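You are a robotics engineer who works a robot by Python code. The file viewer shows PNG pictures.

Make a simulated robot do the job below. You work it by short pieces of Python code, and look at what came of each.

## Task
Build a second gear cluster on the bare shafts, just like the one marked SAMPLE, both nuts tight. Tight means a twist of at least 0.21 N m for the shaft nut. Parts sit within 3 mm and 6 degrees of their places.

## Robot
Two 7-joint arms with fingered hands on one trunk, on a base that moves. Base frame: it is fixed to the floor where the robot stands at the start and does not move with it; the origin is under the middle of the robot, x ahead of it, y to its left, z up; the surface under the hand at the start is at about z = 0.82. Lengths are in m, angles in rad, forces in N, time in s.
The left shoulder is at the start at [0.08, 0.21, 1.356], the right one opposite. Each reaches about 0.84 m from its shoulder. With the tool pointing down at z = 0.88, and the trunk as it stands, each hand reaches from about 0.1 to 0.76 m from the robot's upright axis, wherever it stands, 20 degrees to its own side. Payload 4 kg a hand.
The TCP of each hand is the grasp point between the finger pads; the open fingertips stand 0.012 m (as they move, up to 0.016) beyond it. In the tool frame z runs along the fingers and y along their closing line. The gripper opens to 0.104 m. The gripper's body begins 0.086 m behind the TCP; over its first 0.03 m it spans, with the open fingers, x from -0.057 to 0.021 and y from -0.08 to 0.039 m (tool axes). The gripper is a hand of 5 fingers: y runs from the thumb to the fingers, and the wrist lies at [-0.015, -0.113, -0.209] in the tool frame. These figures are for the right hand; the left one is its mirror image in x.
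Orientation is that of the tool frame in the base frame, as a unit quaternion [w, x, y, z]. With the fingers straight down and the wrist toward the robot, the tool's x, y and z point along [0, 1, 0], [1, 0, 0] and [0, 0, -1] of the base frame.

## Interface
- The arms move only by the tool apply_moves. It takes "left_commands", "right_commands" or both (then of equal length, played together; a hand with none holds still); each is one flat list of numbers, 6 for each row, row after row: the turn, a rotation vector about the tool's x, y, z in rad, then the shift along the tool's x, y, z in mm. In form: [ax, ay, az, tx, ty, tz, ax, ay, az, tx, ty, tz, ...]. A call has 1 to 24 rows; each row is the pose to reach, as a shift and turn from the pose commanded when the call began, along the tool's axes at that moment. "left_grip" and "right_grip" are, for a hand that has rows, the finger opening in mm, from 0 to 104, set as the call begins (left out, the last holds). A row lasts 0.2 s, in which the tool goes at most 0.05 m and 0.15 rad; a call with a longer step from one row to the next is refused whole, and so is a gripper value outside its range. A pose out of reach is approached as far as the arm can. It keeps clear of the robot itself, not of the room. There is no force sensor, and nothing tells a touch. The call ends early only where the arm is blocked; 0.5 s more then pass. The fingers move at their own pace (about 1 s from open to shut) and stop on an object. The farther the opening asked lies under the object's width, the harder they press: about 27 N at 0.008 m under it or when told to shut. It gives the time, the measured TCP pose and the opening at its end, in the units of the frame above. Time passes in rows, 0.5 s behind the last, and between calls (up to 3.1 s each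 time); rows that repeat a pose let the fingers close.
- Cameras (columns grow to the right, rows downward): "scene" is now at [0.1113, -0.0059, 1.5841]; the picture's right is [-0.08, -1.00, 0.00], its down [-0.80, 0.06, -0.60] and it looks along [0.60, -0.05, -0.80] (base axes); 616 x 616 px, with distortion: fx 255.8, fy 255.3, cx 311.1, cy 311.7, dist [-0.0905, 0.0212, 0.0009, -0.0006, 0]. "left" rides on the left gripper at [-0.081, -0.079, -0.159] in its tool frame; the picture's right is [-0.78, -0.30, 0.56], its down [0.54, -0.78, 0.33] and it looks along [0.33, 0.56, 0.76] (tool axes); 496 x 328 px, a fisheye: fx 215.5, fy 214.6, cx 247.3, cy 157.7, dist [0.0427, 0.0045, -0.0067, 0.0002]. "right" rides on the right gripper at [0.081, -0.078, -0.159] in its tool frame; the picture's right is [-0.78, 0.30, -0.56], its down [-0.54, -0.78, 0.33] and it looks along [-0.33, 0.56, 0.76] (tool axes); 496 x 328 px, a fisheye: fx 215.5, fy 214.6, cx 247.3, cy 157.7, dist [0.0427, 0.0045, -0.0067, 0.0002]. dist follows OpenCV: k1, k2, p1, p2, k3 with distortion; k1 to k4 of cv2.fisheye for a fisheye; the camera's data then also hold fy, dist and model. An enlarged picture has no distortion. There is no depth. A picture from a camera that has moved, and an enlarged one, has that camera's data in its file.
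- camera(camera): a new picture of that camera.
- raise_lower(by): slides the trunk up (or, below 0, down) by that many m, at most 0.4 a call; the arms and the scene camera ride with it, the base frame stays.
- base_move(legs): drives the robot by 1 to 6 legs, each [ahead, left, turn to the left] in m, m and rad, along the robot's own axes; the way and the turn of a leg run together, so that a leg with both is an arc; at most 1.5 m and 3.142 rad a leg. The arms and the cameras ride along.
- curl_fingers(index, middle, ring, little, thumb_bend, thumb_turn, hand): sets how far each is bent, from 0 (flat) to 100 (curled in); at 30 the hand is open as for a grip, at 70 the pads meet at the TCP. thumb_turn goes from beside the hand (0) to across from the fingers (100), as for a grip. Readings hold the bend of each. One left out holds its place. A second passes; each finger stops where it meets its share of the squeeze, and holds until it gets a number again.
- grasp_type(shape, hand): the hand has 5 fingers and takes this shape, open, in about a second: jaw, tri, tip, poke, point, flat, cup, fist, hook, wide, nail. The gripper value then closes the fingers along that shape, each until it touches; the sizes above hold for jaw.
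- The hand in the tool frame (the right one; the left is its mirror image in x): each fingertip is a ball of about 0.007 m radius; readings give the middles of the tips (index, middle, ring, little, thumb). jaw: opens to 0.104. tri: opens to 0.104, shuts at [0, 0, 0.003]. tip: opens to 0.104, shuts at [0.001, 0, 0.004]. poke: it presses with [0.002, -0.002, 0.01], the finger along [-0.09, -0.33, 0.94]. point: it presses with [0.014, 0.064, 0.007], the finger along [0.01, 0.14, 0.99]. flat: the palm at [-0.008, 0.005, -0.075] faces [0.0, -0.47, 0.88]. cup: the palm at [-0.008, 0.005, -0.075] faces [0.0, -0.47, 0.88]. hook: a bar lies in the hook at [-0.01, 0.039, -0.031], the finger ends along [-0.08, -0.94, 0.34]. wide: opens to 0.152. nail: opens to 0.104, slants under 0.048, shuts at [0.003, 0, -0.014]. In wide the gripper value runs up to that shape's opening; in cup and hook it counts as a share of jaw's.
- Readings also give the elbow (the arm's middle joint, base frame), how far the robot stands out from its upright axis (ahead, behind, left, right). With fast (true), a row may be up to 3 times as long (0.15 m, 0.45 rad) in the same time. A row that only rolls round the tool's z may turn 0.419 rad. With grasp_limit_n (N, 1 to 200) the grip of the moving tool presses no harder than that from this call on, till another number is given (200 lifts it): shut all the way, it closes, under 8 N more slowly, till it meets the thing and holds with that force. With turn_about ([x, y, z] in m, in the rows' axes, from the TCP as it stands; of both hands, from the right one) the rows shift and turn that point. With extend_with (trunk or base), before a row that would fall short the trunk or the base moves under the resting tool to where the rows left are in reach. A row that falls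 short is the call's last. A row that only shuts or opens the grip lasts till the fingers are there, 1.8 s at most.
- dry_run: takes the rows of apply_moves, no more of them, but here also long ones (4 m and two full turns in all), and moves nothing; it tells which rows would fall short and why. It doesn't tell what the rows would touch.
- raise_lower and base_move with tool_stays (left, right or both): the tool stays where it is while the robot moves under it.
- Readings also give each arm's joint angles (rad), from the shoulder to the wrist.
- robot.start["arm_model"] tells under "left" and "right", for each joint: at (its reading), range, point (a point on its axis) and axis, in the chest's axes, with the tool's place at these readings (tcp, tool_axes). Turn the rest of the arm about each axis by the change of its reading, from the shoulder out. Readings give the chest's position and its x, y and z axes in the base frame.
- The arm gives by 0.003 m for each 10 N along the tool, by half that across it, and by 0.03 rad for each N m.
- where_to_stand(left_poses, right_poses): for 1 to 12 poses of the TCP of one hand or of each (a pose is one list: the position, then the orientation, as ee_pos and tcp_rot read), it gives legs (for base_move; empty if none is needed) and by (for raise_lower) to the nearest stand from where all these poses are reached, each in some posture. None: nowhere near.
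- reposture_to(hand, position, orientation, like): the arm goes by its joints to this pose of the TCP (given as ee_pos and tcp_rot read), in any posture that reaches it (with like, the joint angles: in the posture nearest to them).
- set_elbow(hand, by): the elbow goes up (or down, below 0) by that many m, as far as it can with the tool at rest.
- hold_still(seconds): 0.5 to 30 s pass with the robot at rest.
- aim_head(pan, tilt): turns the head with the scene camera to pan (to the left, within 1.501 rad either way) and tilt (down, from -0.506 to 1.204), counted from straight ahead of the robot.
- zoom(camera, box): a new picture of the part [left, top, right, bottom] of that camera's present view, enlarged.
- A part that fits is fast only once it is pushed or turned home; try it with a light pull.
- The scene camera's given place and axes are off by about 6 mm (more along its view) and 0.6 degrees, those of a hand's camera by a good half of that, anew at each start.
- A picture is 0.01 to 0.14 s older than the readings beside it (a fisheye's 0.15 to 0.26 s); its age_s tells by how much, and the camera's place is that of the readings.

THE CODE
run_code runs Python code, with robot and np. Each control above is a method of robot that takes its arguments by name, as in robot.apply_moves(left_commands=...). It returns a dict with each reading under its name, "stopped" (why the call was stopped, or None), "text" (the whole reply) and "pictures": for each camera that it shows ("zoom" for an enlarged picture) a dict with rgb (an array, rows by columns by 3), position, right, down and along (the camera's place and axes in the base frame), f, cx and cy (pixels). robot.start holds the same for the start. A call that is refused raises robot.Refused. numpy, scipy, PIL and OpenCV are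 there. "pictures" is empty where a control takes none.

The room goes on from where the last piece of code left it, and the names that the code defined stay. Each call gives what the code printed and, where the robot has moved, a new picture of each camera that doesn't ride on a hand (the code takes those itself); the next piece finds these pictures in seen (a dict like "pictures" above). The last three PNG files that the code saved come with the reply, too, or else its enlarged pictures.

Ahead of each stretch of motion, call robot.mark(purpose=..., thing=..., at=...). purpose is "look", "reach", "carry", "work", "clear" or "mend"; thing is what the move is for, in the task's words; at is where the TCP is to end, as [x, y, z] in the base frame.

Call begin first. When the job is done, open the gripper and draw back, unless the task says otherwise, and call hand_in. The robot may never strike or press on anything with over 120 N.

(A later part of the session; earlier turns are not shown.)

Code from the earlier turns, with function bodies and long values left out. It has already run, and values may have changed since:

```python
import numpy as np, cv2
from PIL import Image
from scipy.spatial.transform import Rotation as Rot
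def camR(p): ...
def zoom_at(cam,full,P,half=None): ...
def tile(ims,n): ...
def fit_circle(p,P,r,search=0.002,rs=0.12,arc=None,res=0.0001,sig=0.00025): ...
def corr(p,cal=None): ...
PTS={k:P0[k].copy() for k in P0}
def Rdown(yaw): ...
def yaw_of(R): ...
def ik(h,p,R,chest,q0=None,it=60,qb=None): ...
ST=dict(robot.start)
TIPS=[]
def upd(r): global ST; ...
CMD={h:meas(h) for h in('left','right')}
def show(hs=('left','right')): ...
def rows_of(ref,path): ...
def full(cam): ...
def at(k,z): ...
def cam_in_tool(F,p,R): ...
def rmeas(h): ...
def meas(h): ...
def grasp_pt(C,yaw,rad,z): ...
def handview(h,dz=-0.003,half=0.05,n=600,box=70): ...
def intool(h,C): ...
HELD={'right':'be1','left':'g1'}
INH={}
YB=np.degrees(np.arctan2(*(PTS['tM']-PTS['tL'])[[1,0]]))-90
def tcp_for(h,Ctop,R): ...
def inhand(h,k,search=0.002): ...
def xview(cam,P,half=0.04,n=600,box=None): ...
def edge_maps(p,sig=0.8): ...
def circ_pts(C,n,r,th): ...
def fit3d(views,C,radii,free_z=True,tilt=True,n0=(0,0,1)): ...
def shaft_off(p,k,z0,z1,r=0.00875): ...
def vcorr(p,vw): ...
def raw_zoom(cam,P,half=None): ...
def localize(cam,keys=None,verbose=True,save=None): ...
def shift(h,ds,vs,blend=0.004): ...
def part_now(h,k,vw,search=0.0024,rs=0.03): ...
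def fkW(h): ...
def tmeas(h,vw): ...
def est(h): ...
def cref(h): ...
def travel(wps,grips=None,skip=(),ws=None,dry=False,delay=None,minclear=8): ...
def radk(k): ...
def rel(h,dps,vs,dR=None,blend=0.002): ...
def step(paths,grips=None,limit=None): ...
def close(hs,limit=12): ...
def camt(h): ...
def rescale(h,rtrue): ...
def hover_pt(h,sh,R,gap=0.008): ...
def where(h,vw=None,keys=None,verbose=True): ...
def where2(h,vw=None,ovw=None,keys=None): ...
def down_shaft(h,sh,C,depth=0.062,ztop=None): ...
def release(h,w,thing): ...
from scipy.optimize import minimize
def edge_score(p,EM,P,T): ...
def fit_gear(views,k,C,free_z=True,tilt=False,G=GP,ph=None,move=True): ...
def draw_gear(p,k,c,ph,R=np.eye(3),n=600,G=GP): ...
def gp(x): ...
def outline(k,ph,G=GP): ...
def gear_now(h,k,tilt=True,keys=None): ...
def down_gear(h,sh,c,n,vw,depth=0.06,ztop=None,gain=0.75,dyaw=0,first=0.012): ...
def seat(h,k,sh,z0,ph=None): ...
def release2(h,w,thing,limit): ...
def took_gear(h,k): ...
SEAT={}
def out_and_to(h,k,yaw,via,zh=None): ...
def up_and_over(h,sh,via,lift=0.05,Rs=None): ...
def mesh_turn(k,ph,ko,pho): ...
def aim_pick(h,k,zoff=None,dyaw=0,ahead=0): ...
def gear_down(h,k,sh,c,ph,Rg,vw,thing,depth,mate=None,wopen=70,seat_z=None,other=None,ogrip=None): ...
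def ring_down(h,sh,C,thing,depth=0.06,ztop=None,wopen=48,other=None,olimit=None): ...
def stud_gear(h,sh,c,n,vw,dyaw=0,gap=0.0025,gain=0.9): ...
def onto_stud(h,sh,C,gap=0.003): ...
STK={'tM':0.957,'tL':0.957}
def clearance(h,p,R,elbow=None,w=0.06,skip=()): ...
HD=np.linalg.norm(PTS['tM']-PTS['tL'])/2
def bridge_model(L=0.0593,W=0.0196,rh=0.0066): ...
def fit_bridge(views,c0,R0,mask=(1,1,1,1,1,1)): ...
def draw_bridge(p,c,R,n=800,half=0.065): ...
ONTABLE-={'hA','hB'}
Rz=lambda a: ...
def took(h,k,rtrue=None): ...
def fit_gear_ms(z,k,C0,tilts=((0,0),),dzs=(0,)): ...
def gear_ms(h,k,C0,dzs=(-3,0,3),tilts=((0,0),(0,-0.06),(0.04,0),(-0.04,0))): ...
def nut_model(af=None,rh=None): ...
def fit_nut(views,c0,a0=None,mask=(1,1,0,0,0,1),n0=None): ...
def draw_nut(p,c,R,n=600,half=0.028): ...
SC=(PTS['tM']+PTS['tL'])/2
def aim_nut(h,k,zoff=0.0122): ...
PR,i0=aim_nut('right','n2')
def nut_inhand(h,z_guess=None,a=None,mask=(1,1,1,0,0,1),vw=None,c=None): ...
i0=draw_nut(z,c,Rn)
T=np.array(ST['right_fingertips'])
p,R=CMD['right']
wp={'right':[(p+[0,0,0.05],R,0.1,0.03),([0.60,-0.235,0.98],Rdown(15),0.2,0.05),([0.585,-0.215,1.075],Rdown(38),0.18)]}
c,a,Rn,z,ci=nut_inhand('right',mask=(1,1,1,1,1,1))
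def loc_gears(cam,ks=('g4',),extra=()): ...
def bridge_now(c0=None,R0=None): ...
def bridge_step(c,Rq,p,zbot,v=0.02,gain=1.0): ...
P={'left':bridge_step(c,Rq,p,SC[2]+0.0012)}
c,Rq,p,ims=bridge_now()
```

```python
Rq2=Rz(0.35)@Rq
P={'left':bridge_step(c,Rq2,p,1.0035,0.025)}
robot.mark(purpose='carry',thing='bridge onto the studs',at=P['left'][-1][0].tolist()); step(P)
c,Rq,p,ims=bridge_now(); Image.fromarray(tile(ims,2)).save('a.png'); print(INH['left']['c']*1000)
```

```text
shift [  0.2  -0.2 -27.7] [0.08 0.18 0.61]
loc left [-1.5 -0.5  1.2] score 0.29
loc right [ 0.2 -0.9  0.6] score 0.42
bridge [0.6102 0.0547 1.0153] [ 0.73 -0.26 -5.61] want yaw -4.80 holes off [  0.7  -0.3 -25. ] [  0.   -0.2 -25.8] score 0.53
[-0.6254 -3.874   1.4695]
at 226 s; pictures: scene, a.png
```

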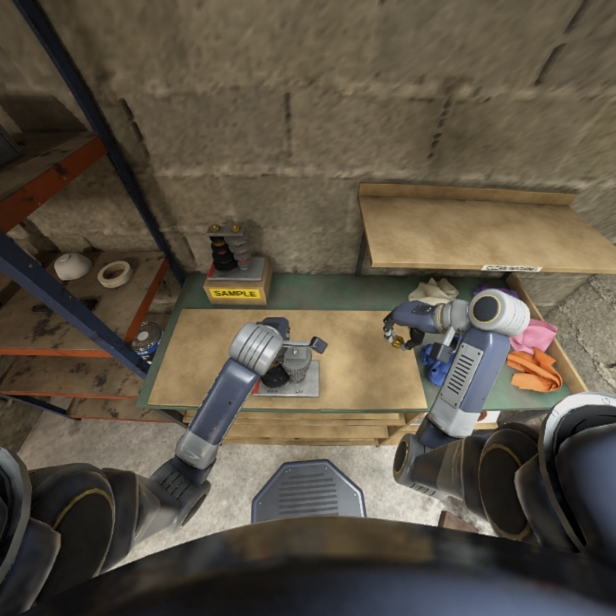

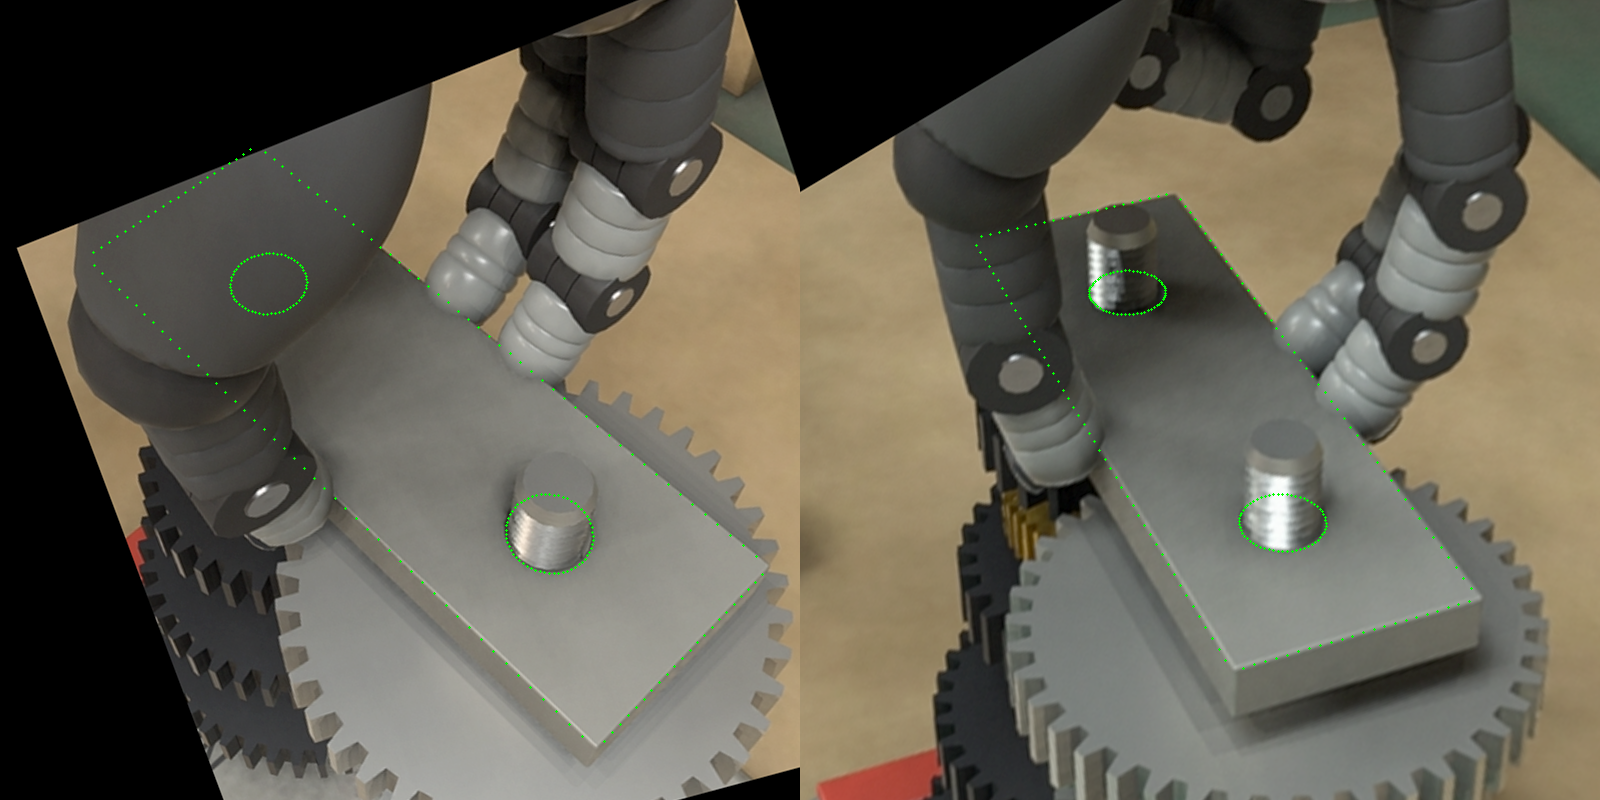

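```python
release('left',54,'bridge')
vl=loc_gears('left'); vr=loc_gears('right',('g4','bk4'))
zl=vcorr(raw_zoom('left',SC+[0,-0.018,-0.017],64),vl); zr=vcorr(raw_zoom('right',SC-[0,0,0.017],48),vr)
c,Rq,s=fit_bridge([zl,zr],np.array([SC[0],SC[1],1.0138]),Rz(YB)); print(c,Rot.from_matrix(Rq).as_euler('xyz',degrees=True),s); BR=(c,Rq)
Image.fromarray(tile([draw_bridge(zl,c,Rq),draw_bridge(zr,c,Rq)],2)).save('a.png')
chest=np.array(ST['chest position'])
for h,sh,y0 in(('right','tL',38),('left','tM',-4)):
    for rng in(range(y0,200,15),range(y0,-200,-15)):
        q=ST[h+'_joint angles']
        for yw in rng:
            p_=PTS[sh]+[0,0,0.004]
            q,e,el,wr=ik(h,p_,Rdown(yw),chest,q,it=150); cl=clearance(h,p_,Rdown(yw),el,0.04)
            print(h,yw,'e %.0f'%(e*1000),q.round(2),el.round(2),wr.round(2),cl['shelf'],cl['sample'],cl['tM'],cl['tL'],cl['stack'])
            if e>0.005: break
```

```text
opened 0.0548
loc left [-0.3  0.9  0.1] score 0.29
loc right [ 0.2 -0.5  0.1] score 0.42
[0.6103 0.055  1.0142] [ 0.2174  0.72   -5.3681] 0.5040700358060765
right 38 e 0 [-0.54  0.22  0.07  1.93  0.1  -1.52 -0.17] [ 0.31 -0.17  1.06] [ 0.53 -0.06  1.24] 142 270 29 9 108
right 53 e 0 [-0.47  0.26  0.1   1.88  0.3  -1.58 -0.46] [ 0.33 -0.16  1.06] [ 0.55 -0.08  1.24] 119 262 23 9 108
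right 68 e 0 [-0.42  0.33  0.11  1.8   0.45 -1.67 -0.73] [ 0.34 -0.16  1.07] [ 0.58 -0.09  1.24] 92 258 19 9 108
right 83 e 0 [-0.37  0.41  0.1   1.69  0.57 -1.79 -0.97] [ 0.37 -0.15  1.07] [ 0.61 -0.09  1.24] 68 257 19 9 108
right 98 e 0 [-0.33  0.49  0.07  1.57  0.65 -1.9  -1.18] [ 0.39 -0.15  1.08] [ 0.64 -0.09  1.24] 53 261 18 9 108
right 113 e 0 [-0.27  0.57 -0.02  1.44  0.73 -1.99 -1.37] [ 0.41 -0.15  1.1 ] [ 0.67 -0.08  1.24] 51 268 18 9 108
right 128 e 0 [-0.09  0.68 -0.35  1.31  0.94 -2.   -1.49] [ 0.45 -0.18  1.11] [ 0.69 -0.06  1.24] 54 256 23 9 108
right 143 e 0 [-0.01  0.81 -0.61  1.19  1.13 -2.   -1.64] [ 0.48 -0.2   1.14] [ 0.71 -0.03  1.24] 51 233 22 9 108
right 158 e 0 [ 0.01  0.94 -0.85  1.08  1.3  -2.   -1.83] [ 0.51 -0.21  1.17] [ 0.72 -0.01  1.24] 48 211 24 9 108
right 173 e 0 [-0.01  1.07 -1.07  0.98  1.45 -2.   -2.04] [ 0.53 -0.21  1.21] [0.72 0.02 1.24] 50 195 27 9 108
right 188 e 0 [-0.05  1.18 -1.28  0.92  1.57 -2.   -2.26] [ 0.55 -0.2   1.24] [0.72 0.05 1.24] 60 188 28 9 108
right 38 e 0 [-0.54  0.22  0.07  1.93  0.1  -1.52 -0.17] [ 0.31 -0.17  1.06] [ 0.53 -0.06  1.24] 142 270 29 9 108
right 23 e 0 [-0.62  0.21  0.04  1.95 -0.11 -1.52  0.15] [ 0.31 -0.17  1.06] [ 0.51 -0.04  1.24] 150 271 35 9 108
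right 8 e 0 [-0.69  0.23  0.01  1.92 -0.32 -1.58  0.45] [ 0.31 -0.16  1.06] [ 0.5  -0.01  1.24] 145 271 43 9 108
right -7 e 0 [-0.76  0.28 -0.01  1.86 -0.49 -1.69  0.72] [ 0.32 -0.15  1.06] [0.49 0.02 1.24] 143 273 50 9 108
right -22 e 0 [-0.81  0.35 -0.02  1.77 -0.61 -1.81  0.97] [ 0.33 -0.13  1.07] [0.5  0.05 1.24] 146 279 46 9 108
right -37 e 0 [-0.87  0.43  0.01  1.66 -0.7  -1.94  1.19] [ 0.34 -0.11  1.08] [0.51 0.08 1.24] 152 286 39 9 108
right -52 e 0 [-1.04  0.52  0.25  1.54 -0.86 -2.    1.34] [ 0.34 -0.07  1.09] [0.53 0.1  1.24] 161 284 32 9 108
right -67 e 0 [-1.22  0.66  0.57  1.41 -1.07 -2.    1.48] [ 0.32 -0.03  1.11] [0.55 0.12 1.24] 166 255 25 9 108
right -82 e 0 [-1.28  0.81  0.81  1.28 -1.25 -2.    1.66] [0.32 0.01 1.14] [0.58 0.13 1.24] 166 230 21 9 108
right -97 e 0 [-1.28  0.96  1.01  1.16 -1.4  -2.    1.87] [0.33 0.04 1.18] [0.61 0.14 1.24] 167 211 19 9 108
right -112 e 0 [-1.23  1.1   1.2   1.05 -1.53 -2.    2.11] [0.34 0.06 1.22] [0.64 0.13 1.24] 170 201 22 9 108
right -127 e 0 [-1.16  1.22  1.38  0.96 -1.62 -2.    2.35] [0.37 0.07 1.25] [0.66 0.12 1.24] 175 204 27 9 108
right -142 e 0 [-1.09  1.31  1.54  0.91 -1.66 -2.    2.59] [0.39 0.07 1.28] [0.69 0.1  1.24] 153 205 33 9 108
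right -157 e 0 [-1.02  1.36  1.64  0.9  -1.64 -2.    2.82] [0.41 0.07 1.3 ] [0.71 0.08 1.24] 122 192 33 9 108
right -172 e 5 [-0.98  1.38  1.7   0.94 -1.57 -2.    3.  ] [0.42 0.07 1.31] [0.72 0.05 1.24] 94 188 28 9 108
right -187 e 38 [-0.98  1.45  1.81  1.13 -1.57 -1.93  3.  ] [0.42 0.07 1.33] [0.71 0.   1.25] 73 195 27 9 108
left -4 e 0 [ 0.15  0.16 -0.69  2.04 -0.18 -1.59  0.43] [0.31 0.25 1.06] [0.5  0.11 1.24] 222 251 9 49 108
left 11 e 0 [ 0.06  0.22 -0.72  1.99 -0.33 -1.71  0.74] [0.32 0.24 1.06] [0.5  0.08 1.24] 191 252 9 46 108
left 26 e 0 [-0.04  0.3  -0.72  1.91 -0.42 -1.87  1.03] [0.35 0.24 1.07] [0.5  0.05 1.24] 162 253 9 39 108
left 41 e 0 [-0.29  0.35 -0.49  1.81 -0.53 -2.    1.22] [0.36 0.21 1.07] [0.52 0.02 1.24] 140 257 9 32 108
left 56 e 0 [-0.9   0.41  0.24  1.7  -0.83 -2.    1.25] [0.33 0.15 1.08] [0.54 0.   1.24] 127 264 9 26 108
left 71 e 0 [-1.13  0.55  0.6   1.58 -1.05 -2.    1.37] [0.32 0.09 1.09] [ 0.56 -0.01  1.24] 128 271 9 21 108
left 86 e 0 [-1.21  0.71  0.83  1.46 -1.23 -2.    1.53] [0.33 0.05 1.12] [ 0.59 -0.02  1.24] 126 248 9 19 108
left 101 e 0 [-1.21  0.86  1.01  1.34 -1.38 -2.    1.73] [0.34 0.02 1.15] [ 0.62 -0.03  1.24] 109 221 9 21 108
left 116 e 0 [-1.17  1.01  1.18  1.24 -1.51 -2.    1.95] [ 0.35 -0.01  1.19] [ 0.65 -0.02  1.24] 104 199 9 26 108
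left 131 e 0 [-1.11  1.13  1.34  1.16 -1.6  -2.    2.18] [ 0.38 -0.02  1.23] [ 0.68 -0.01  1.24] 110 185 9 33 108
left 146 e 0 [-1.04  1.24  1.48  1.1  -1.65 -2.    2.41] [ 0.4  -0.03  1.26] [0.7  0.01 1.24] 128 183 9 33 108
left 161 e 0 [-0.96  1.31  1.6   1.07 -1.66 -2.    2.64] [ 0.42 -0.02  1.28] [0.72 0.04 1.24] 153 193 9 28 108
left 176 e 0 [-0.9   1.36  1.68  1.08 -1.61 -2.    2.85] [ 0.44 -0.01  1.3 ] [0.73 0.06 1.24] 174 179 9 27 108
left 191 e 8 [-0.86  1.41  1.76  1.15 -1.57 -1.97  3.  ] [ 0.45 -0.01  1.31] [0.72 0.1  1.24] 193 172 9 24 108
left -4 e 0 [ 0.15  0.16 -0.69  2.04 -0.18 -1.59  0.43] [0.31 0.25 1.06] [0.5  0.11 1.24] 222 251 9 49 108
left -19 e 0 [ 0.24  0.15 -0.65  2.05  0.03 -1.52  0.11] [0.3  0.25 1.06] [0.51 0.14 1.24] 230 247 9 42 108
left -34 e 0 [ 0.31  0.18 -0.61  2.02  0.26 -1.53 -0.19] [0.31 0.25 1.06] [0.53 0.16 1.24] 226 240 9 35 108
left -49 e 0 [ 0.36  0.24 -0.59  1.95  0.48 -1.58 -0.45] [0.32 0.26 1.06] [0.55 0.18 1.24] 224 237 9 28 108
left -64 e 0 [ 0.39  0.32 -0.58  1.86  0.67 -1.65 -0.68] [0.34 0.27 1.07] [0.58 0.2  1.24] 223 238 9 22 108
left -79 e 0 [ 0.39  0.42 -0.59  1.76  0.83 -1.73 -0.89] [0.37 0.28 1.08] [0.61 0.2  1.24] 223 243 9 19 108
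left -94 e 0 [ 0.38  0.51 -0.61  1.64  0.97 -1.81 -1.08] [0.39 0.29 1.09] [0.64 0.2  1.24] 212 247 9 20 108
left -109 e 0 [ 0.35  0.61 -0.65  1.51  1.08 -1.88 -1.27] [0.42 0.3  1.1 ] [0.66 0.19 1.24] 205 229 9 18 108
left -124 e 0 [ 0.33  0.72 -0.74  1.39  1.18 -1.94 -1.46] [0.45 0.3  1.12] [0.69 0.17 1.24] 201 206 9 19 108
left -139 e 0 [ 0.32  0.84 -0.88  1.28  1.31 -1.97 -1.64] [0.47 0.31 1.15] [0.71 0.15 1.24] 201 187 9 23 108
left -154 e 0 [ 0.3   0.97 -1.05  1.19  1.44 -1.98 -1.84] [0.5  0.32 1.18] [0.72 0.12 1.24] 205 175 9 22 108
left -169 e 0 [ 0.25  1.09 -1.23  1.12  1.56 -1.98 -2.05] [0.52 0.31 1.21] [0.73 0.09 1.24] 206 172 9 24 108
left -184 e 0 [ 0.2   1.19 -1.39  1.08  1.64 -1.99 -2.26] [0.54 0.3  1.24] [0.73 0.06 1.24] 181 179 9 27 108
left -199 e 0 [ 0.14  1.28 -1.53  1.07  1.68 -1.99 -2.47] [0.55 0.29 1.27] [0.72 0.04 1.24] 153 193 9 28 108
at 228 s; pictures: scene, a.png
```

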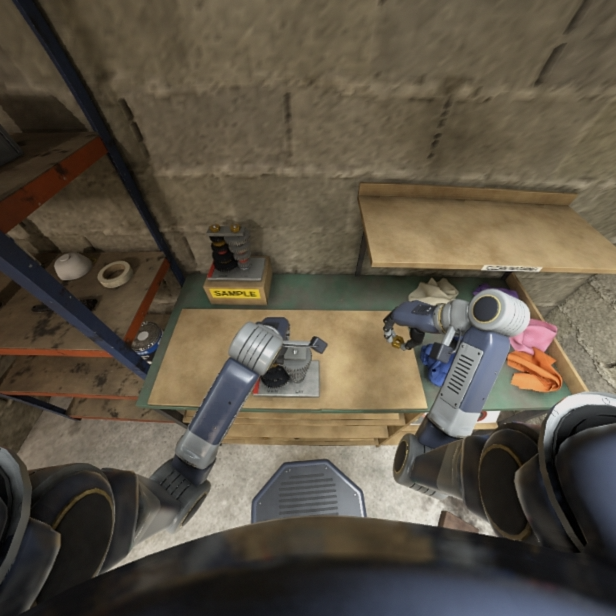

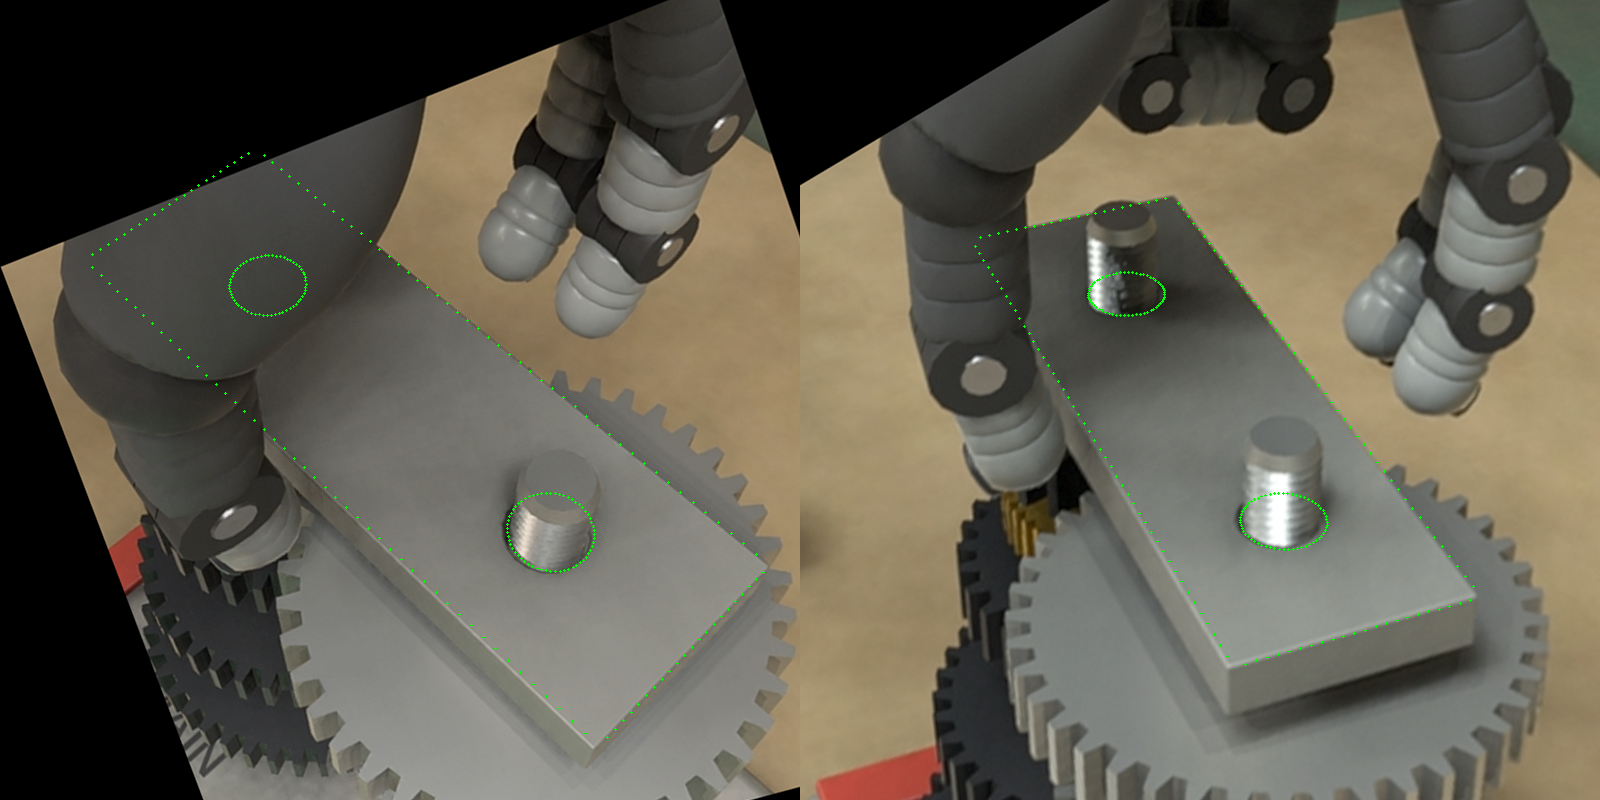

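```python
for h,sh,y0 in(('right','tL',38),('left','tM',-4)):
    for rng in(range(y0,185,20),range(y0,-185,-20)):
        q=ST[h+'_joint angles']
        for yw in rng:
            p_=PTS[sh]+[0,0,0.004]
            q,e,el,wr=ik(h,p_,Rdown(yw),chest+[0,0,0.1],q,it=150); cl=clearance(h,p_,Rdown(yw),el,0.04)
            print(h,yw,'e %.0f'%(e*1000),q.round(2),el.round(2),cl['shelf'],cl['sample'])
            if e>0.005: break
print(ST['trunk travel left (down, up)'])
```

```text
right 38 e 0 [-0.55  0.06  0.07  1.74  0.12 -1.16 -0.2 ] [ 0.27 -0.19  1.16] 142 270
right 58 e 0 [-0.47  0.13  0.12  1.67  0.38 -1.28 -0.67] [ 0.29 -0.18  1.16] 110 260
right 78 e 0 [-0.41  0.23  0.13  1.55  0.54 -1.46 -1.06] [ 0.32 -0.17  1.16] 75 257
right 98 e 0 [-0.36  0.36  0.11  1.39  0.61 -1.65 -1.38] [ 0.35 -0.16  1.17] 53 261
right 118 e 0 [-0.33  0.49  0.05  1.22  0.62 -1.8  -1.66] [ 0.39 -0.15  1.18] 54 266
right 138 e 0 [-0.32  0.61 -0.02  1.04  0.61 -1.92 -1.93] [ 0.42 -0.14  1.2 ] 74 242
right 158 e 0 [-0.32  0.72 -0.17  0.87  0.62 -2.   -2.19] [ 0.45 -0.14  1.22] 67 211
right 178 e 0 [-0.25  0.84 -0.58  0.74  0.84 -2.   -2.4 ] [ 0.48 -0.15  1.25] 79 192
right 38 e 0 [-0.55  0.06  0.07  1.74  0.12 -1.16 -0.2 ] [ 0.27 -0.19  1.16] 142 270
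right 18 e 0 [-0.63  0.05  0.02  1.75 -0.2  -1.18  0.32] [ 0.27 -0.19  1.16] 148 272
right -2 e 0 [-0.71  0.1  -0.04  1.69 -0.45 -1.33  0.79] [ 0.28 -0.19  1.16] 143 272
right -22 e 0 [-0.78  0.2  -0.06  1.58 -0.59 -1.54  1.16] [ 0.3  -0.16  1.16] 146 279
right -42 e 0 [-0.83  0.32 -0.04  1.44 -0.64 -1.74  1.48] [ 0.33 -0.14  1.17] 155 289
right -62 e 0 [-0.85  0.45 -0.    1.27 -0.63 -1.91  1.78] [ 0.35 -0.11  1.18] 166 265
right -82 e 0 [-0.94  0.58  0.21  1.09 -0.68 -2.    2.03] [ 0.36 -0.07  1.2 ] 166 230
right -102 e 0 [-1.05  0.75  0.62  0.92 -0.9  -2.    2.24] [ 0.36 -0.02  1.23] 168 206
right -122 e 0 [-1.02  0.89  0.9   0.77 -1.02 -2.    2.51] [0.38 0.01 1.26] 173 202
right -142 e 0 [-0.95  0.99  1.09  0.68 -1.06 -2.    2.79] [0.4  0.02 1.28] 153 205
right -162 e 2 [-0.91  1.21  1.76  0.69 -1.57 -1.82  3.  ] [0.43 0.04 1.36] 113 190
right -182 e 67 [-0.92  1.39  2.13  0.89 -1.76 -1.65  3.  ] [0.42 0.06 1.37] 79 192
left -4 e 0 [ 0.23 -0.06 -0.68  1.83 -0.27 -1.19  0.39] [0.24 0.23 1.16] 222 251
left 16 e 0 [ 0.16  0.03 -0.79  1.77 -0.48 -1.39  0.9 ] [0.27 0.24 1.16] 181 252
left 36 e 0 [ 0.05  0.19 -0.84  1.66 -0.5  -1.67  1.34] [0.32 0.25 1.16] 146 255
left 56 e 0 [-0.11  0.33 -0.78  1.51 -0.41 -1.9   1.71] [0.36 0.23 1.17] 127 264
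left 76 e 0 [-0.57  0.39 -0.17  1.35 -0.55 -2.    1.88] [0.36 0.18 1.17] 131 268
left 96 e 0 [-0.97  0.54  0.52  1.19 -0.84 -2.    2.  ] [0.35 0.11 1.19] 114 229
left 116 e 0 [-1.02  0.72  0.86  1.05 -1.02 -2.    2.22] [0.36 0.06 1.22] 104 199
left 136 e 0 [-0.97  0.87  1.09  0.94 -1.13 -2.    2.47] [0.39 0.03 1.26] 115 183
left 156 e 0 [-0.89  0.97  1.26  0.87 -1.16 -2.    2.74] [0.41 0.03 1.28] 144 188
left 176 e 0 [-0.82  1.02  1.4   0.88 -1.13 -1.99  3.  ] [0.43 0.03 1.3 ] 181 179
left -4 e 0 [ 0.23 -0.06 -0.68  1.83 -0.27 -1.19  0.39] [0.24 0.23 1.16] 222 251
left -24 e 0 [ 0.28 -0.06 -0.58  1.83  0.05 -1.15 -0.14] [0.24 0.23 1.16] 228 244
left -44 e 0 [ 0.32  0.02 -0.52  1.78  0.36 -1.25 -0.59] [0.26 0.23 1.16] 224 238
left -64 e 0 [ 0.35  0.14 -0.5   1.67  0.59 -1.4  -0.94] [0.29 0.25 1.16] 223 238
left -84 e 0 [ 0.34  0.27 -0.52  1.53  0.75 -1.56 -1.22] [0.33 0.26 1.16] 219 246
left -104 e 0 [ 0.31  0.42 -0.57  1.37  0.87 -1.69 -1.47] [0.37 0.27 1.18] 207 237
left -124 e 0 [ 0.25  0.55 -0.63  1.21  0.96 -1.81 -1.72] [0.41 0.28 1.19] 201 206
left -144 e 0 [ 0.18  0.68 -0.71  1.06  1.01 -1.9  -1.98] [0.44 0.27 1.21] 202 182
left -164 e 0 [ 0.12  0.79 -0.86  0.94  1.06 -1.96 -2.23] [0.47 0.27 1.24] 208 172
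left -184 e 0 [ 0.07  0.9  -1.08  0.88  1.15 -1.98 -2.48] [0.5  0.26 1.26] 181 179
[-0.731, 0.109]
at 228 s; pictures: none, as the robot has not moved
```

```python
robot.mark(purpose='clear',thing='bridge',at=(CMD['left'][0]+[0,0,0.1]).tolist())
r=upd(robot.raise_lower(by=0.1,tool_stays='right'))
print(CMD['left'][0],CMD['right'][0])
for h in CMD: CMD[h]=est(h)
show(); STK.update(tM=1.014,tL=1.014)
c,a,Rn,z,ci=nut_inhand('right',mask=(1,1,1,0,0,1))
INH['right']=dict(c=np.array([-0.0045,0.0002,0.0030]))
Y0R=125; hov=hover_pt('right','tL',Rdown(Y0R),0.007)
wp={'left':[([0.59,0.22,1.07],Rdown(-18),0.22,0.06),(at('n1',0.892),Rdown(-31.3),0.22,0.015),(at('n1',0.865),Rdown(-31.3),0.08)],
    'right':[([0.59,-0.06,1.08],Rdown(68),0.2,0.04),(hov+[0,0,0.024],Rdown(Y0R),0.2,0.012),(hov,Rdown(Y0R),0.06)]}
P=travel(wp,{'left':44},delay={'right':3},dry=True)
print(robot.dry_run(right_commands=rows_of(CMD['right'],P['right'][3:]))['text'])
q=ST['right_joint angles']
for p_,R_ in P['right'][3:]:
    q,e,el,wr=ik('right',p_,R_,np.array(ST['chest position']),q); print(p_.round(3),round(yaw_of(R_)),wr.round(3),el.round(3),clearance('right',p_,R_,el,0.03))
```

```text
[0.6144 0.0551 1.0164] [ 0.585 -0.215  1.075]
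left [0.6157 0.0533 1.1155] yaw -4.65 z [-0.0101 -0.0046 -0.9999] w 0.0548 m-c [-0.1 -1.  -0.2] [0.02 0.12 0.07] q [ 0.1   0.2  -0.74  1.96 -0.2  -1.56  0.54] el [0.3167, 0.2474, 1.1601]
right [ 0.5842 -0.2172  1.0745] yaw 37.80 z [ 0.0022  0.0015 -1.    ] w 0.0219 m-c [-0.1 -0.4  0.1] [-0.08 -0.06 -0.12] q [ 0.28 -0.    0.16  1.94  0.57 -1.6  -0.99] el [0.2561, -0.1834, 1.155]
t 229.8 chest [0.1972, 0.0189, 1.4559]
nut [ 0.5874 -0.2213  1.0711] in hand [-5.2  0.1  3.4] angle in hand -11.3 axis [0. 0. 1.] score 0.35
{'l:tM': 56, 'l:tL': 77, 'r:shelf': 39, 'r:tM': 34, 'r:tL': 9} 19
NOT MOVED []
every row is in reach
right fingertips at the last pose, as now bent (base frame): [[0.586, 0.027, 1.049], [0.6, 0.039, 1.049], [0.626, 0.03, 1.117], [0.636, 0.036, 1.122], [0.612, 0.003, 1.049]]
[ 0.585 -0.205  1.075] 40 [ 0.508 -0.29   1.284] [ 0.257 -0.184  1.156] {'shelf': 39, 'sample': 416, 'tM': 257, 'tL': 195, 'stack': 225}
[ 0.586 -0.177  1.076] 45 [ 0.517 -0.269  1.285] [ 0.258 -0.186  1.156] {'shelf': 40, 'sample': 396, 'tM': 229, 'tL': 167, 'stack': 206}
[ 0.587 -0.142  1.077] 52 [ 0.53  -0.241  1.286] [ 0.264 -0.189  1.156] {'shelf': 42, 'sample': 370, 'tM': 193, 'tL': 132, 'stack': 179}
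[ 0.588 -0.106  1.078] 59 [ 0.543 -0.211  1.288] [ 0.274 -0.192  1.156] {'shelf': 62, 'sample': 344, 'tM': 160, 'tL': 98, 'stack': 157}
[ 0.59  -0.073  1.079] 66 [ 0.558 -0.183  1.289] [ 0.288 -0.193  1.156] {'shelf': 78, 'sample': 321, 'tM': 129, 'tL': 70, 'stack': 143}
[ 0.591 -0.055  1.08 ] 73 [ 0.573 -0.168  1.289] [ 0.304 -0.194  1.157] {'shelf': 76, 'sample': 307, 'tM': 112, 'tL': 56, 'stack': 138}
[ 0.593 -0.043  1.079] 80 [ 0.588 -0.158  1.289] [ 0.319 -0.194  1.159] {'shelf': 73, 'sample': 299, 'tM': 102, 'tL': 48, 'stack': 136}
[ 0.594 -0.034  1.079] 87 [ 0.603 -0.148  1.288] [ 0.334 -0.193  1.162] {'shelf': 71, 'sample': 293, 'tM': 92, 'tL': 41, 'stack': 135}
[ 0.596 -0.024  1.079] 94 [ 0.619 -0.136  1.288] [ 0.35  -0.193  1.165] {'shelf': 69, 'sample': 288, 'tM': 83, 'tL': 36, 'stack': 135}
[ 0.598 -0.014  1.078] 101 [ 0.634 -0.123  1.287] [ 0.365 -0.191  1.17 ] {'shelf': 66, 'sample': 285, 'tM': 73, 'tL': 33, 'stack': 134}
[ 0.599 -0.005  1.078] 108 [ 0.648 -0.108  1.287] [ 0.381 -0.189  1.175] {'shelf': 65, 'sample': 283, 'tM': 64, 'tL': 32, 'stack': 134}
[0.601 0.005 1.077] 114 [ 0.662 -0.092  1.287] [ 0.396 -0.187  1.182] {'shelf': 69, 'sample': 282, 'tM': 56, 'tL': 32, 'stack': 133}
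[0.603 0.014 1.077] 121 [ 0.674 -0.076  1.286] [ 0.411 -0.184  1.189] {'shelf': 76, 'sample': 280, 'tM': 50, 'tL': 33, 'stack': 133}
[0.603 0.018 1.074] 125 [ 0.68  -0.066  1.283] [ 0.418 -0.182  1.193] {'shelf': 77, 'sample': 274, 'tM': 45, 'tL': 31, 'stack': 130}
[0.604 0.02  1.063] 125 [ 0.681 -0.065  1.272] [ 0.415 -0.18   1.191] {'shelf': 72, 'sample': 270, 'tM': 37, 'tL': 20, 'stack': 119}
[0.604 0.02  1.053] 125 [ 0.681 -0.065  1.262] [ 0.413 -0.18   1.19 ] {'shelf': 68, 'sample': 267, 'tM': 32, 'tL': 12, 'stack': 109}
at 230 s; pictures: scene, 1533_zoom.png
```

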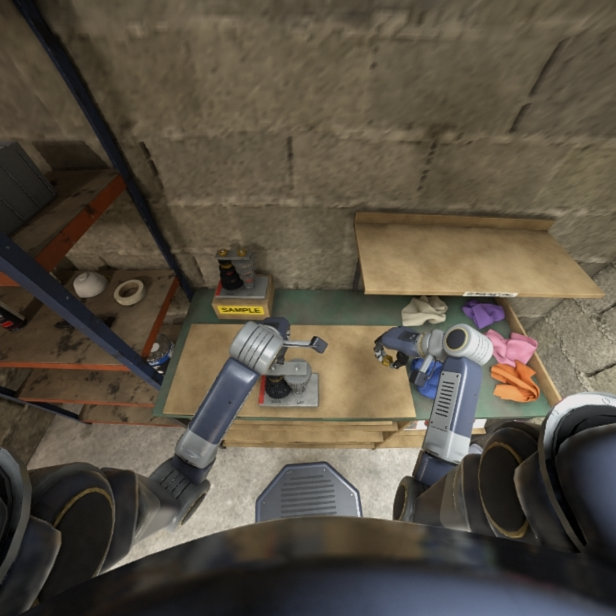

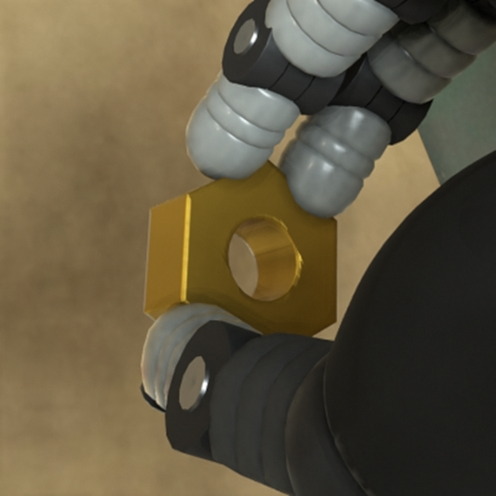

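```python
for h in wp:
    for w in wp[h]: print(h,np.round(w[0],4),round(yaw_of(w[1]),1),w[2:])
show()
```

```text
left [0.59 0.22 1.07] -18.0 (0.22, 0.06)
left [0.5742 0.2704 0.892 ] -31.3 (0.22, 0.015)
left [0.5742 0.2704 0.865 ] -31.3 (0.08,)
right [ 0.59 -0.06  1.08] 68.0 (0.2, 0.04)
right [0.6035 0.0196 1.0767] 125.0 (0.2, 0.012)
right [0.6035 0.0196 1.0527] 125.0 (0.06,)
left [0.6157 0.0533 1.1155] yaw -4.65 z [-0.0101 -0.0046 -0.9999] w 0.0548 m-c [-0.1 -1.  -0.2] [0.02 0.12 0.07] q [ 0.1   0.2  -0.74  1.96 -0.2  -1.56  0.54] el [0.3167, 0.2474, 1.1601]
right [ 0.5842 -0.2172  1.0745] yaw 37.80 z [ 0.0022  0.0015 -1.    ] w 0.0219 m-c [-0.1 -0.4  0.1] [-0.08 -0.06 -0.12] q [ 0.28 -0.    0.16  1.94  0.57 -1.6  -0.99] el [0.2561, -0.1834, 1.155]
t 229.8 chest [0.1972, 0.0189, 1.4559]
at 230 s; pictures: none, as the robot has not moved
```

```python
robot.mark(purpose='carry',thing='shaft nut',at=wp['right'][-1][0].tolist())
P=travel(wp,{'left':44},delay={'right':3})
path,im=aim_nut('left','n1',zoff=0.0114)
v,im2=xview('right',PTS['tL']+[0,0,0.008],0.04)
v3,im3=xview('scene',PTS['tL']+[0,0,0.008],0.06)
Image.fromarray(tile([im,im2,im3],3)).save('a.png')
```

```text
{'l:tM': 56, 'l:tL': 77, 'r:shelf': 39, 'r:tM': 34, 'r:tL': 9} 19
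left [0.5706 0.2731 0.8651] yaw -31.05 z [-0.0036  0.0008 -1.    ] w 0.0444 m-c [-3.6  2.7  0.1] [0.05 0.21 0.25] q [ 0.57 -0.11 -0.05  1.33  0.67 -0.99 -1.38] el [0.2289, 0.2007, 1.1602]
right [0.6015 0.0195 1.0525] yaw 124.77 z [ 0.0028 -0.0055 -1.    ] w 0.0206 m-c [-2.  -0.1 -0.3] [-0.31 -0.16 -0.23] q [-0.12  0.54 -0.29  1.24  0.8  -1.84 -1.63] el [0.4087, -0.18, 1.1871]
t 234.6 chest [0.1965, 0.0191, 1.4558]
loc left [0.6 0.3 0.4] [ 0.   -0.01  0.  ] sd [0.3 0.3 1.2] {'n1': 0.0}
nut [0.5747 0.2705 0.8456] 29.128614084378555 free depth [0.5761 0.2709 0.8428] 29.16236469051341
shift [  4.1511  -2.8086 -22.3344] 0.17945114759440628
at 235 s; pictures: scene, a.png
```

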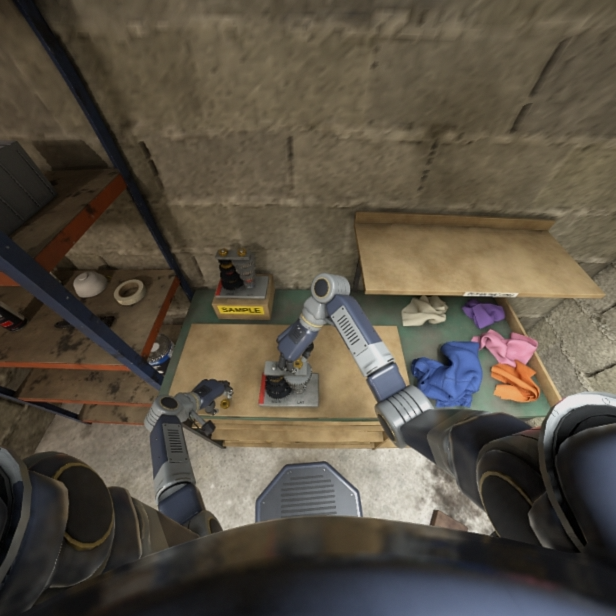

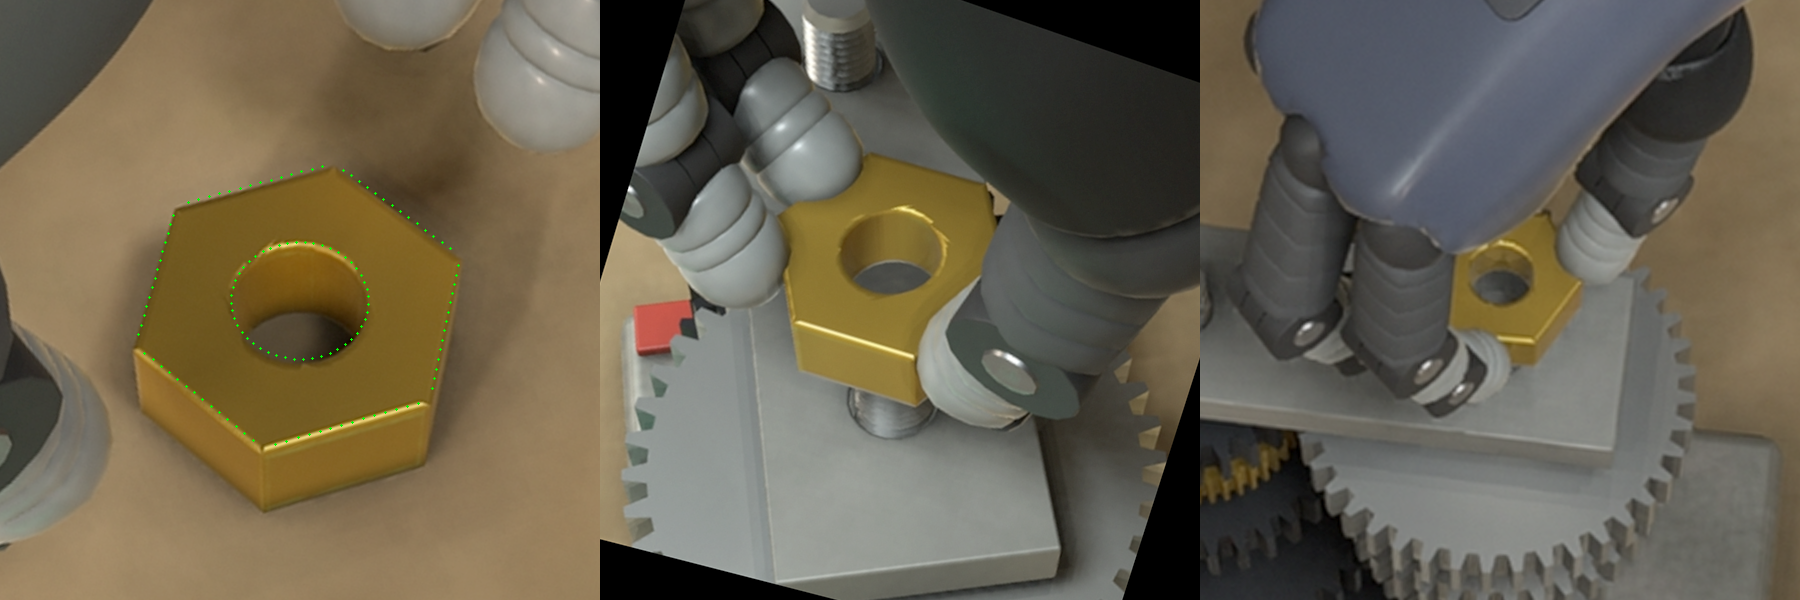

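```python
robot.mark(purpose='reach',thing='second shaft nut',at=path[-1][0].tolist())
step({'left':path}); show(['left'])
c,a,Rn,z,ih=nut_inhand('left',c=PTS['n1'].copy(),a=29.1,vw=localize('left'))
print(np.round(np.array(ST['left_fingertips'])*1000,1))
v3,im3=xview('scene',PTS['n1'],0.05)
Image.fromarray(tile([draw_nut(z,c,Rn),handview('left'),im3],3)).save('a.png')
```

```text
left [0.5746 0.2702 0.8426] yaw -31.07 z [-0.0025 -0.0015 -1.    ] w 0.0442 m-c [-3.7  2.6 -0.1] [-0.09  0.14  0.05] q [ 0.56 -0.08 -0.06  1.23  0.71 -0.92 -1.42] el [0.234, 0.2081, 1.1592]
t 235.8 chest [0.1963, 0.019, 1.4559]
loc left [ 0.7 -0.8  0.3] [ 0.01 -0.    0.  ] sd [0.2 0.3 1.2] {'n1': 0.0}
nut [0.5746 0.2706 0.845 ] in hand [ 0.6 -1.2 -2.1] angle in hand 0.4 axis [0. 0. 1.] score 0.40
[[ -9.1  28.4   3.9]
 [  9.1  29.    3.7]
 [ 24.7  -6.9 -56. ]
 [ 37.   -8.2 -62.4]
 [ -0.6 -30.    2.3]]
at 236 s; pictures: scene, a.png
```

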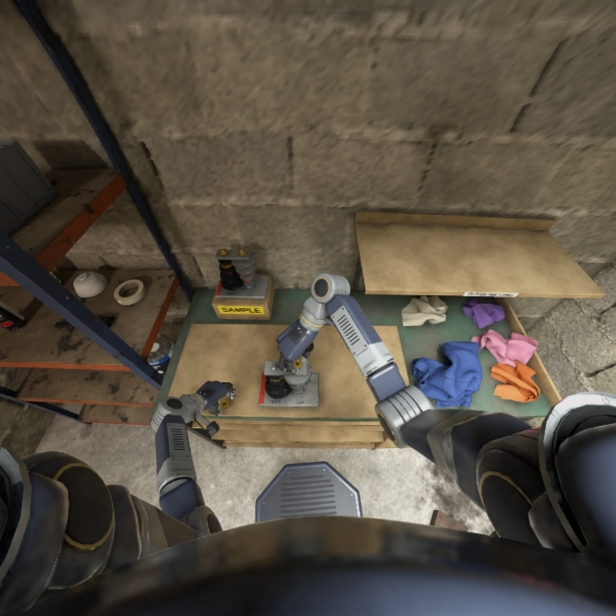

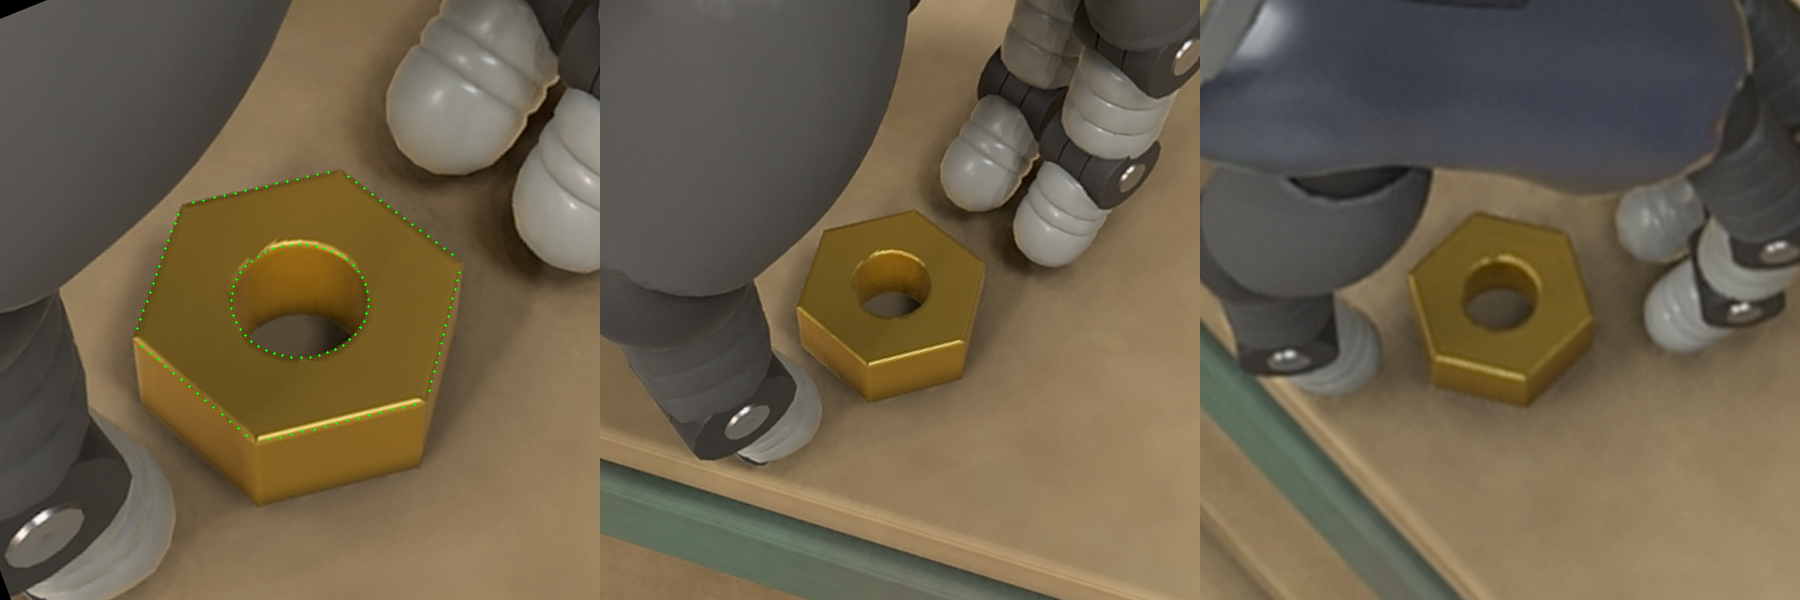

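```python
for t in [t for t in TIPS if t[0]=='left'][-3:]: print(t[2],np.round(t[3][[0,1,4]]*1000,1).tolist(),t[4])
print([ (round(t[2],4),np.round(t[3][[0,1,4]]*1000,1).tolist()) for t in TIPS if t[0]=='right'][-6:])
print(rmeas('left')[0],meas('left')[0])
```

```text
0.0548 [[-9.1, 34.6, 3.5], [9.0, 33.9, 4.3], [0.5, -35.6, 3.4]] [48.0, 49.0, 95.0, 96.0, 48.0, 100.0]
0.0444 [[-9.1, 28.4, 3.9], [9.1, 29.0, 3.7], [-0.6, -30.0, 2.3]] [53.0, 53.0, 95.0, 96.0, 52.0, 100.0]
0.0442 [[-9.1, 28.4, 3.9], [9.1, 29.0, 3.7], [-0.6, -30.0, 2.3]] [53.0, 53.0, 95.0, 96.0, 52.0, 100.0]
[(0.0202, [[8.8, 15.0, 4.2], [-8.0, 17.7, 3.5], [-0.2, -19.0, 3.6]]), (0.0192, [[8.8, 15.0, 4.2], [-8.0, 17.7, 3.5], [-0.2, -19.0, 3.6]]), (0.0192, [[8.8, 15.0, 4.2], [-8.0, 17.7, 3.5], [-0.2, -19.0, 3.6]]), (0.0219, [[8.9, 14.3, 3.3], [-9.6, 16.4, 3.0], [1.4, -18.4, 3.3]]), (0.0206, [[8.5, 14.7, 3.7], [-8.9, 18.2, 2.9], [0.0, -19.0, 2.8]]), (0.0206, [[8.5, 14.7, 3.7], [-8.9, 18.2, 2.9], [0.0, -19.0, 2.8]])]
[0.5751 0.2702 0.8438] [0.5746 0.2702 0.8426]
at 236 s; pictures: none, as the robot has not moved
```

```python
p,R=CMD['left']; p2=p+[0,0,0.0005]+R@np.array([0.0004,-0.0003,0])
robot.mark(purpose='reach',thing='second shaft nut',at=p2.tolist())
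step({'left':[(p2,R)]*2},{'left':0},12); show(['left'])
c,a,Rn,z,ih=nut_inhand('left',c=PTS['n1'].copy(),a=29.1)
print(np.round(np.array(ST['left_fingertips'])*1000,1))
v3,im3=xview('scene',PTS['n1'],0.05)
Image.fromarray(tile([draw_nut(z,c,Rn),handview('left'),im3],3)).save('a.png')
```

```text
left [0.5756 0.2715 0.8446] yaw -30.94 z [-0.0019  0.0021 -1.    ] w 0.0253 m-c [-2.7  3.3  1.4] [0.12 0.11 0.18] q [ 0.56 -0.08 -0.06  1.23  0.7  -0.92 -1.42] el [0.234, 0.2081, 1.1592]
t 236.7 chest [0.1965, 0.019, 1.4558]
nut [0.5742 0.2715 0.8472] in hand [-0.7 -1.2 -2.7] angle in hand 0.5 axis [0. 0. 1.] score 0.40
[[ -9.3  18.1   3.6]
 [  9.1  18.1   3.8]
 [ 24.7  -6.9 -56. ]
 [ 37.   -8.2 -62.4]
 [ -0.1 -22.9   3.1]]
at 237 s; pictures: scene, a.png
```

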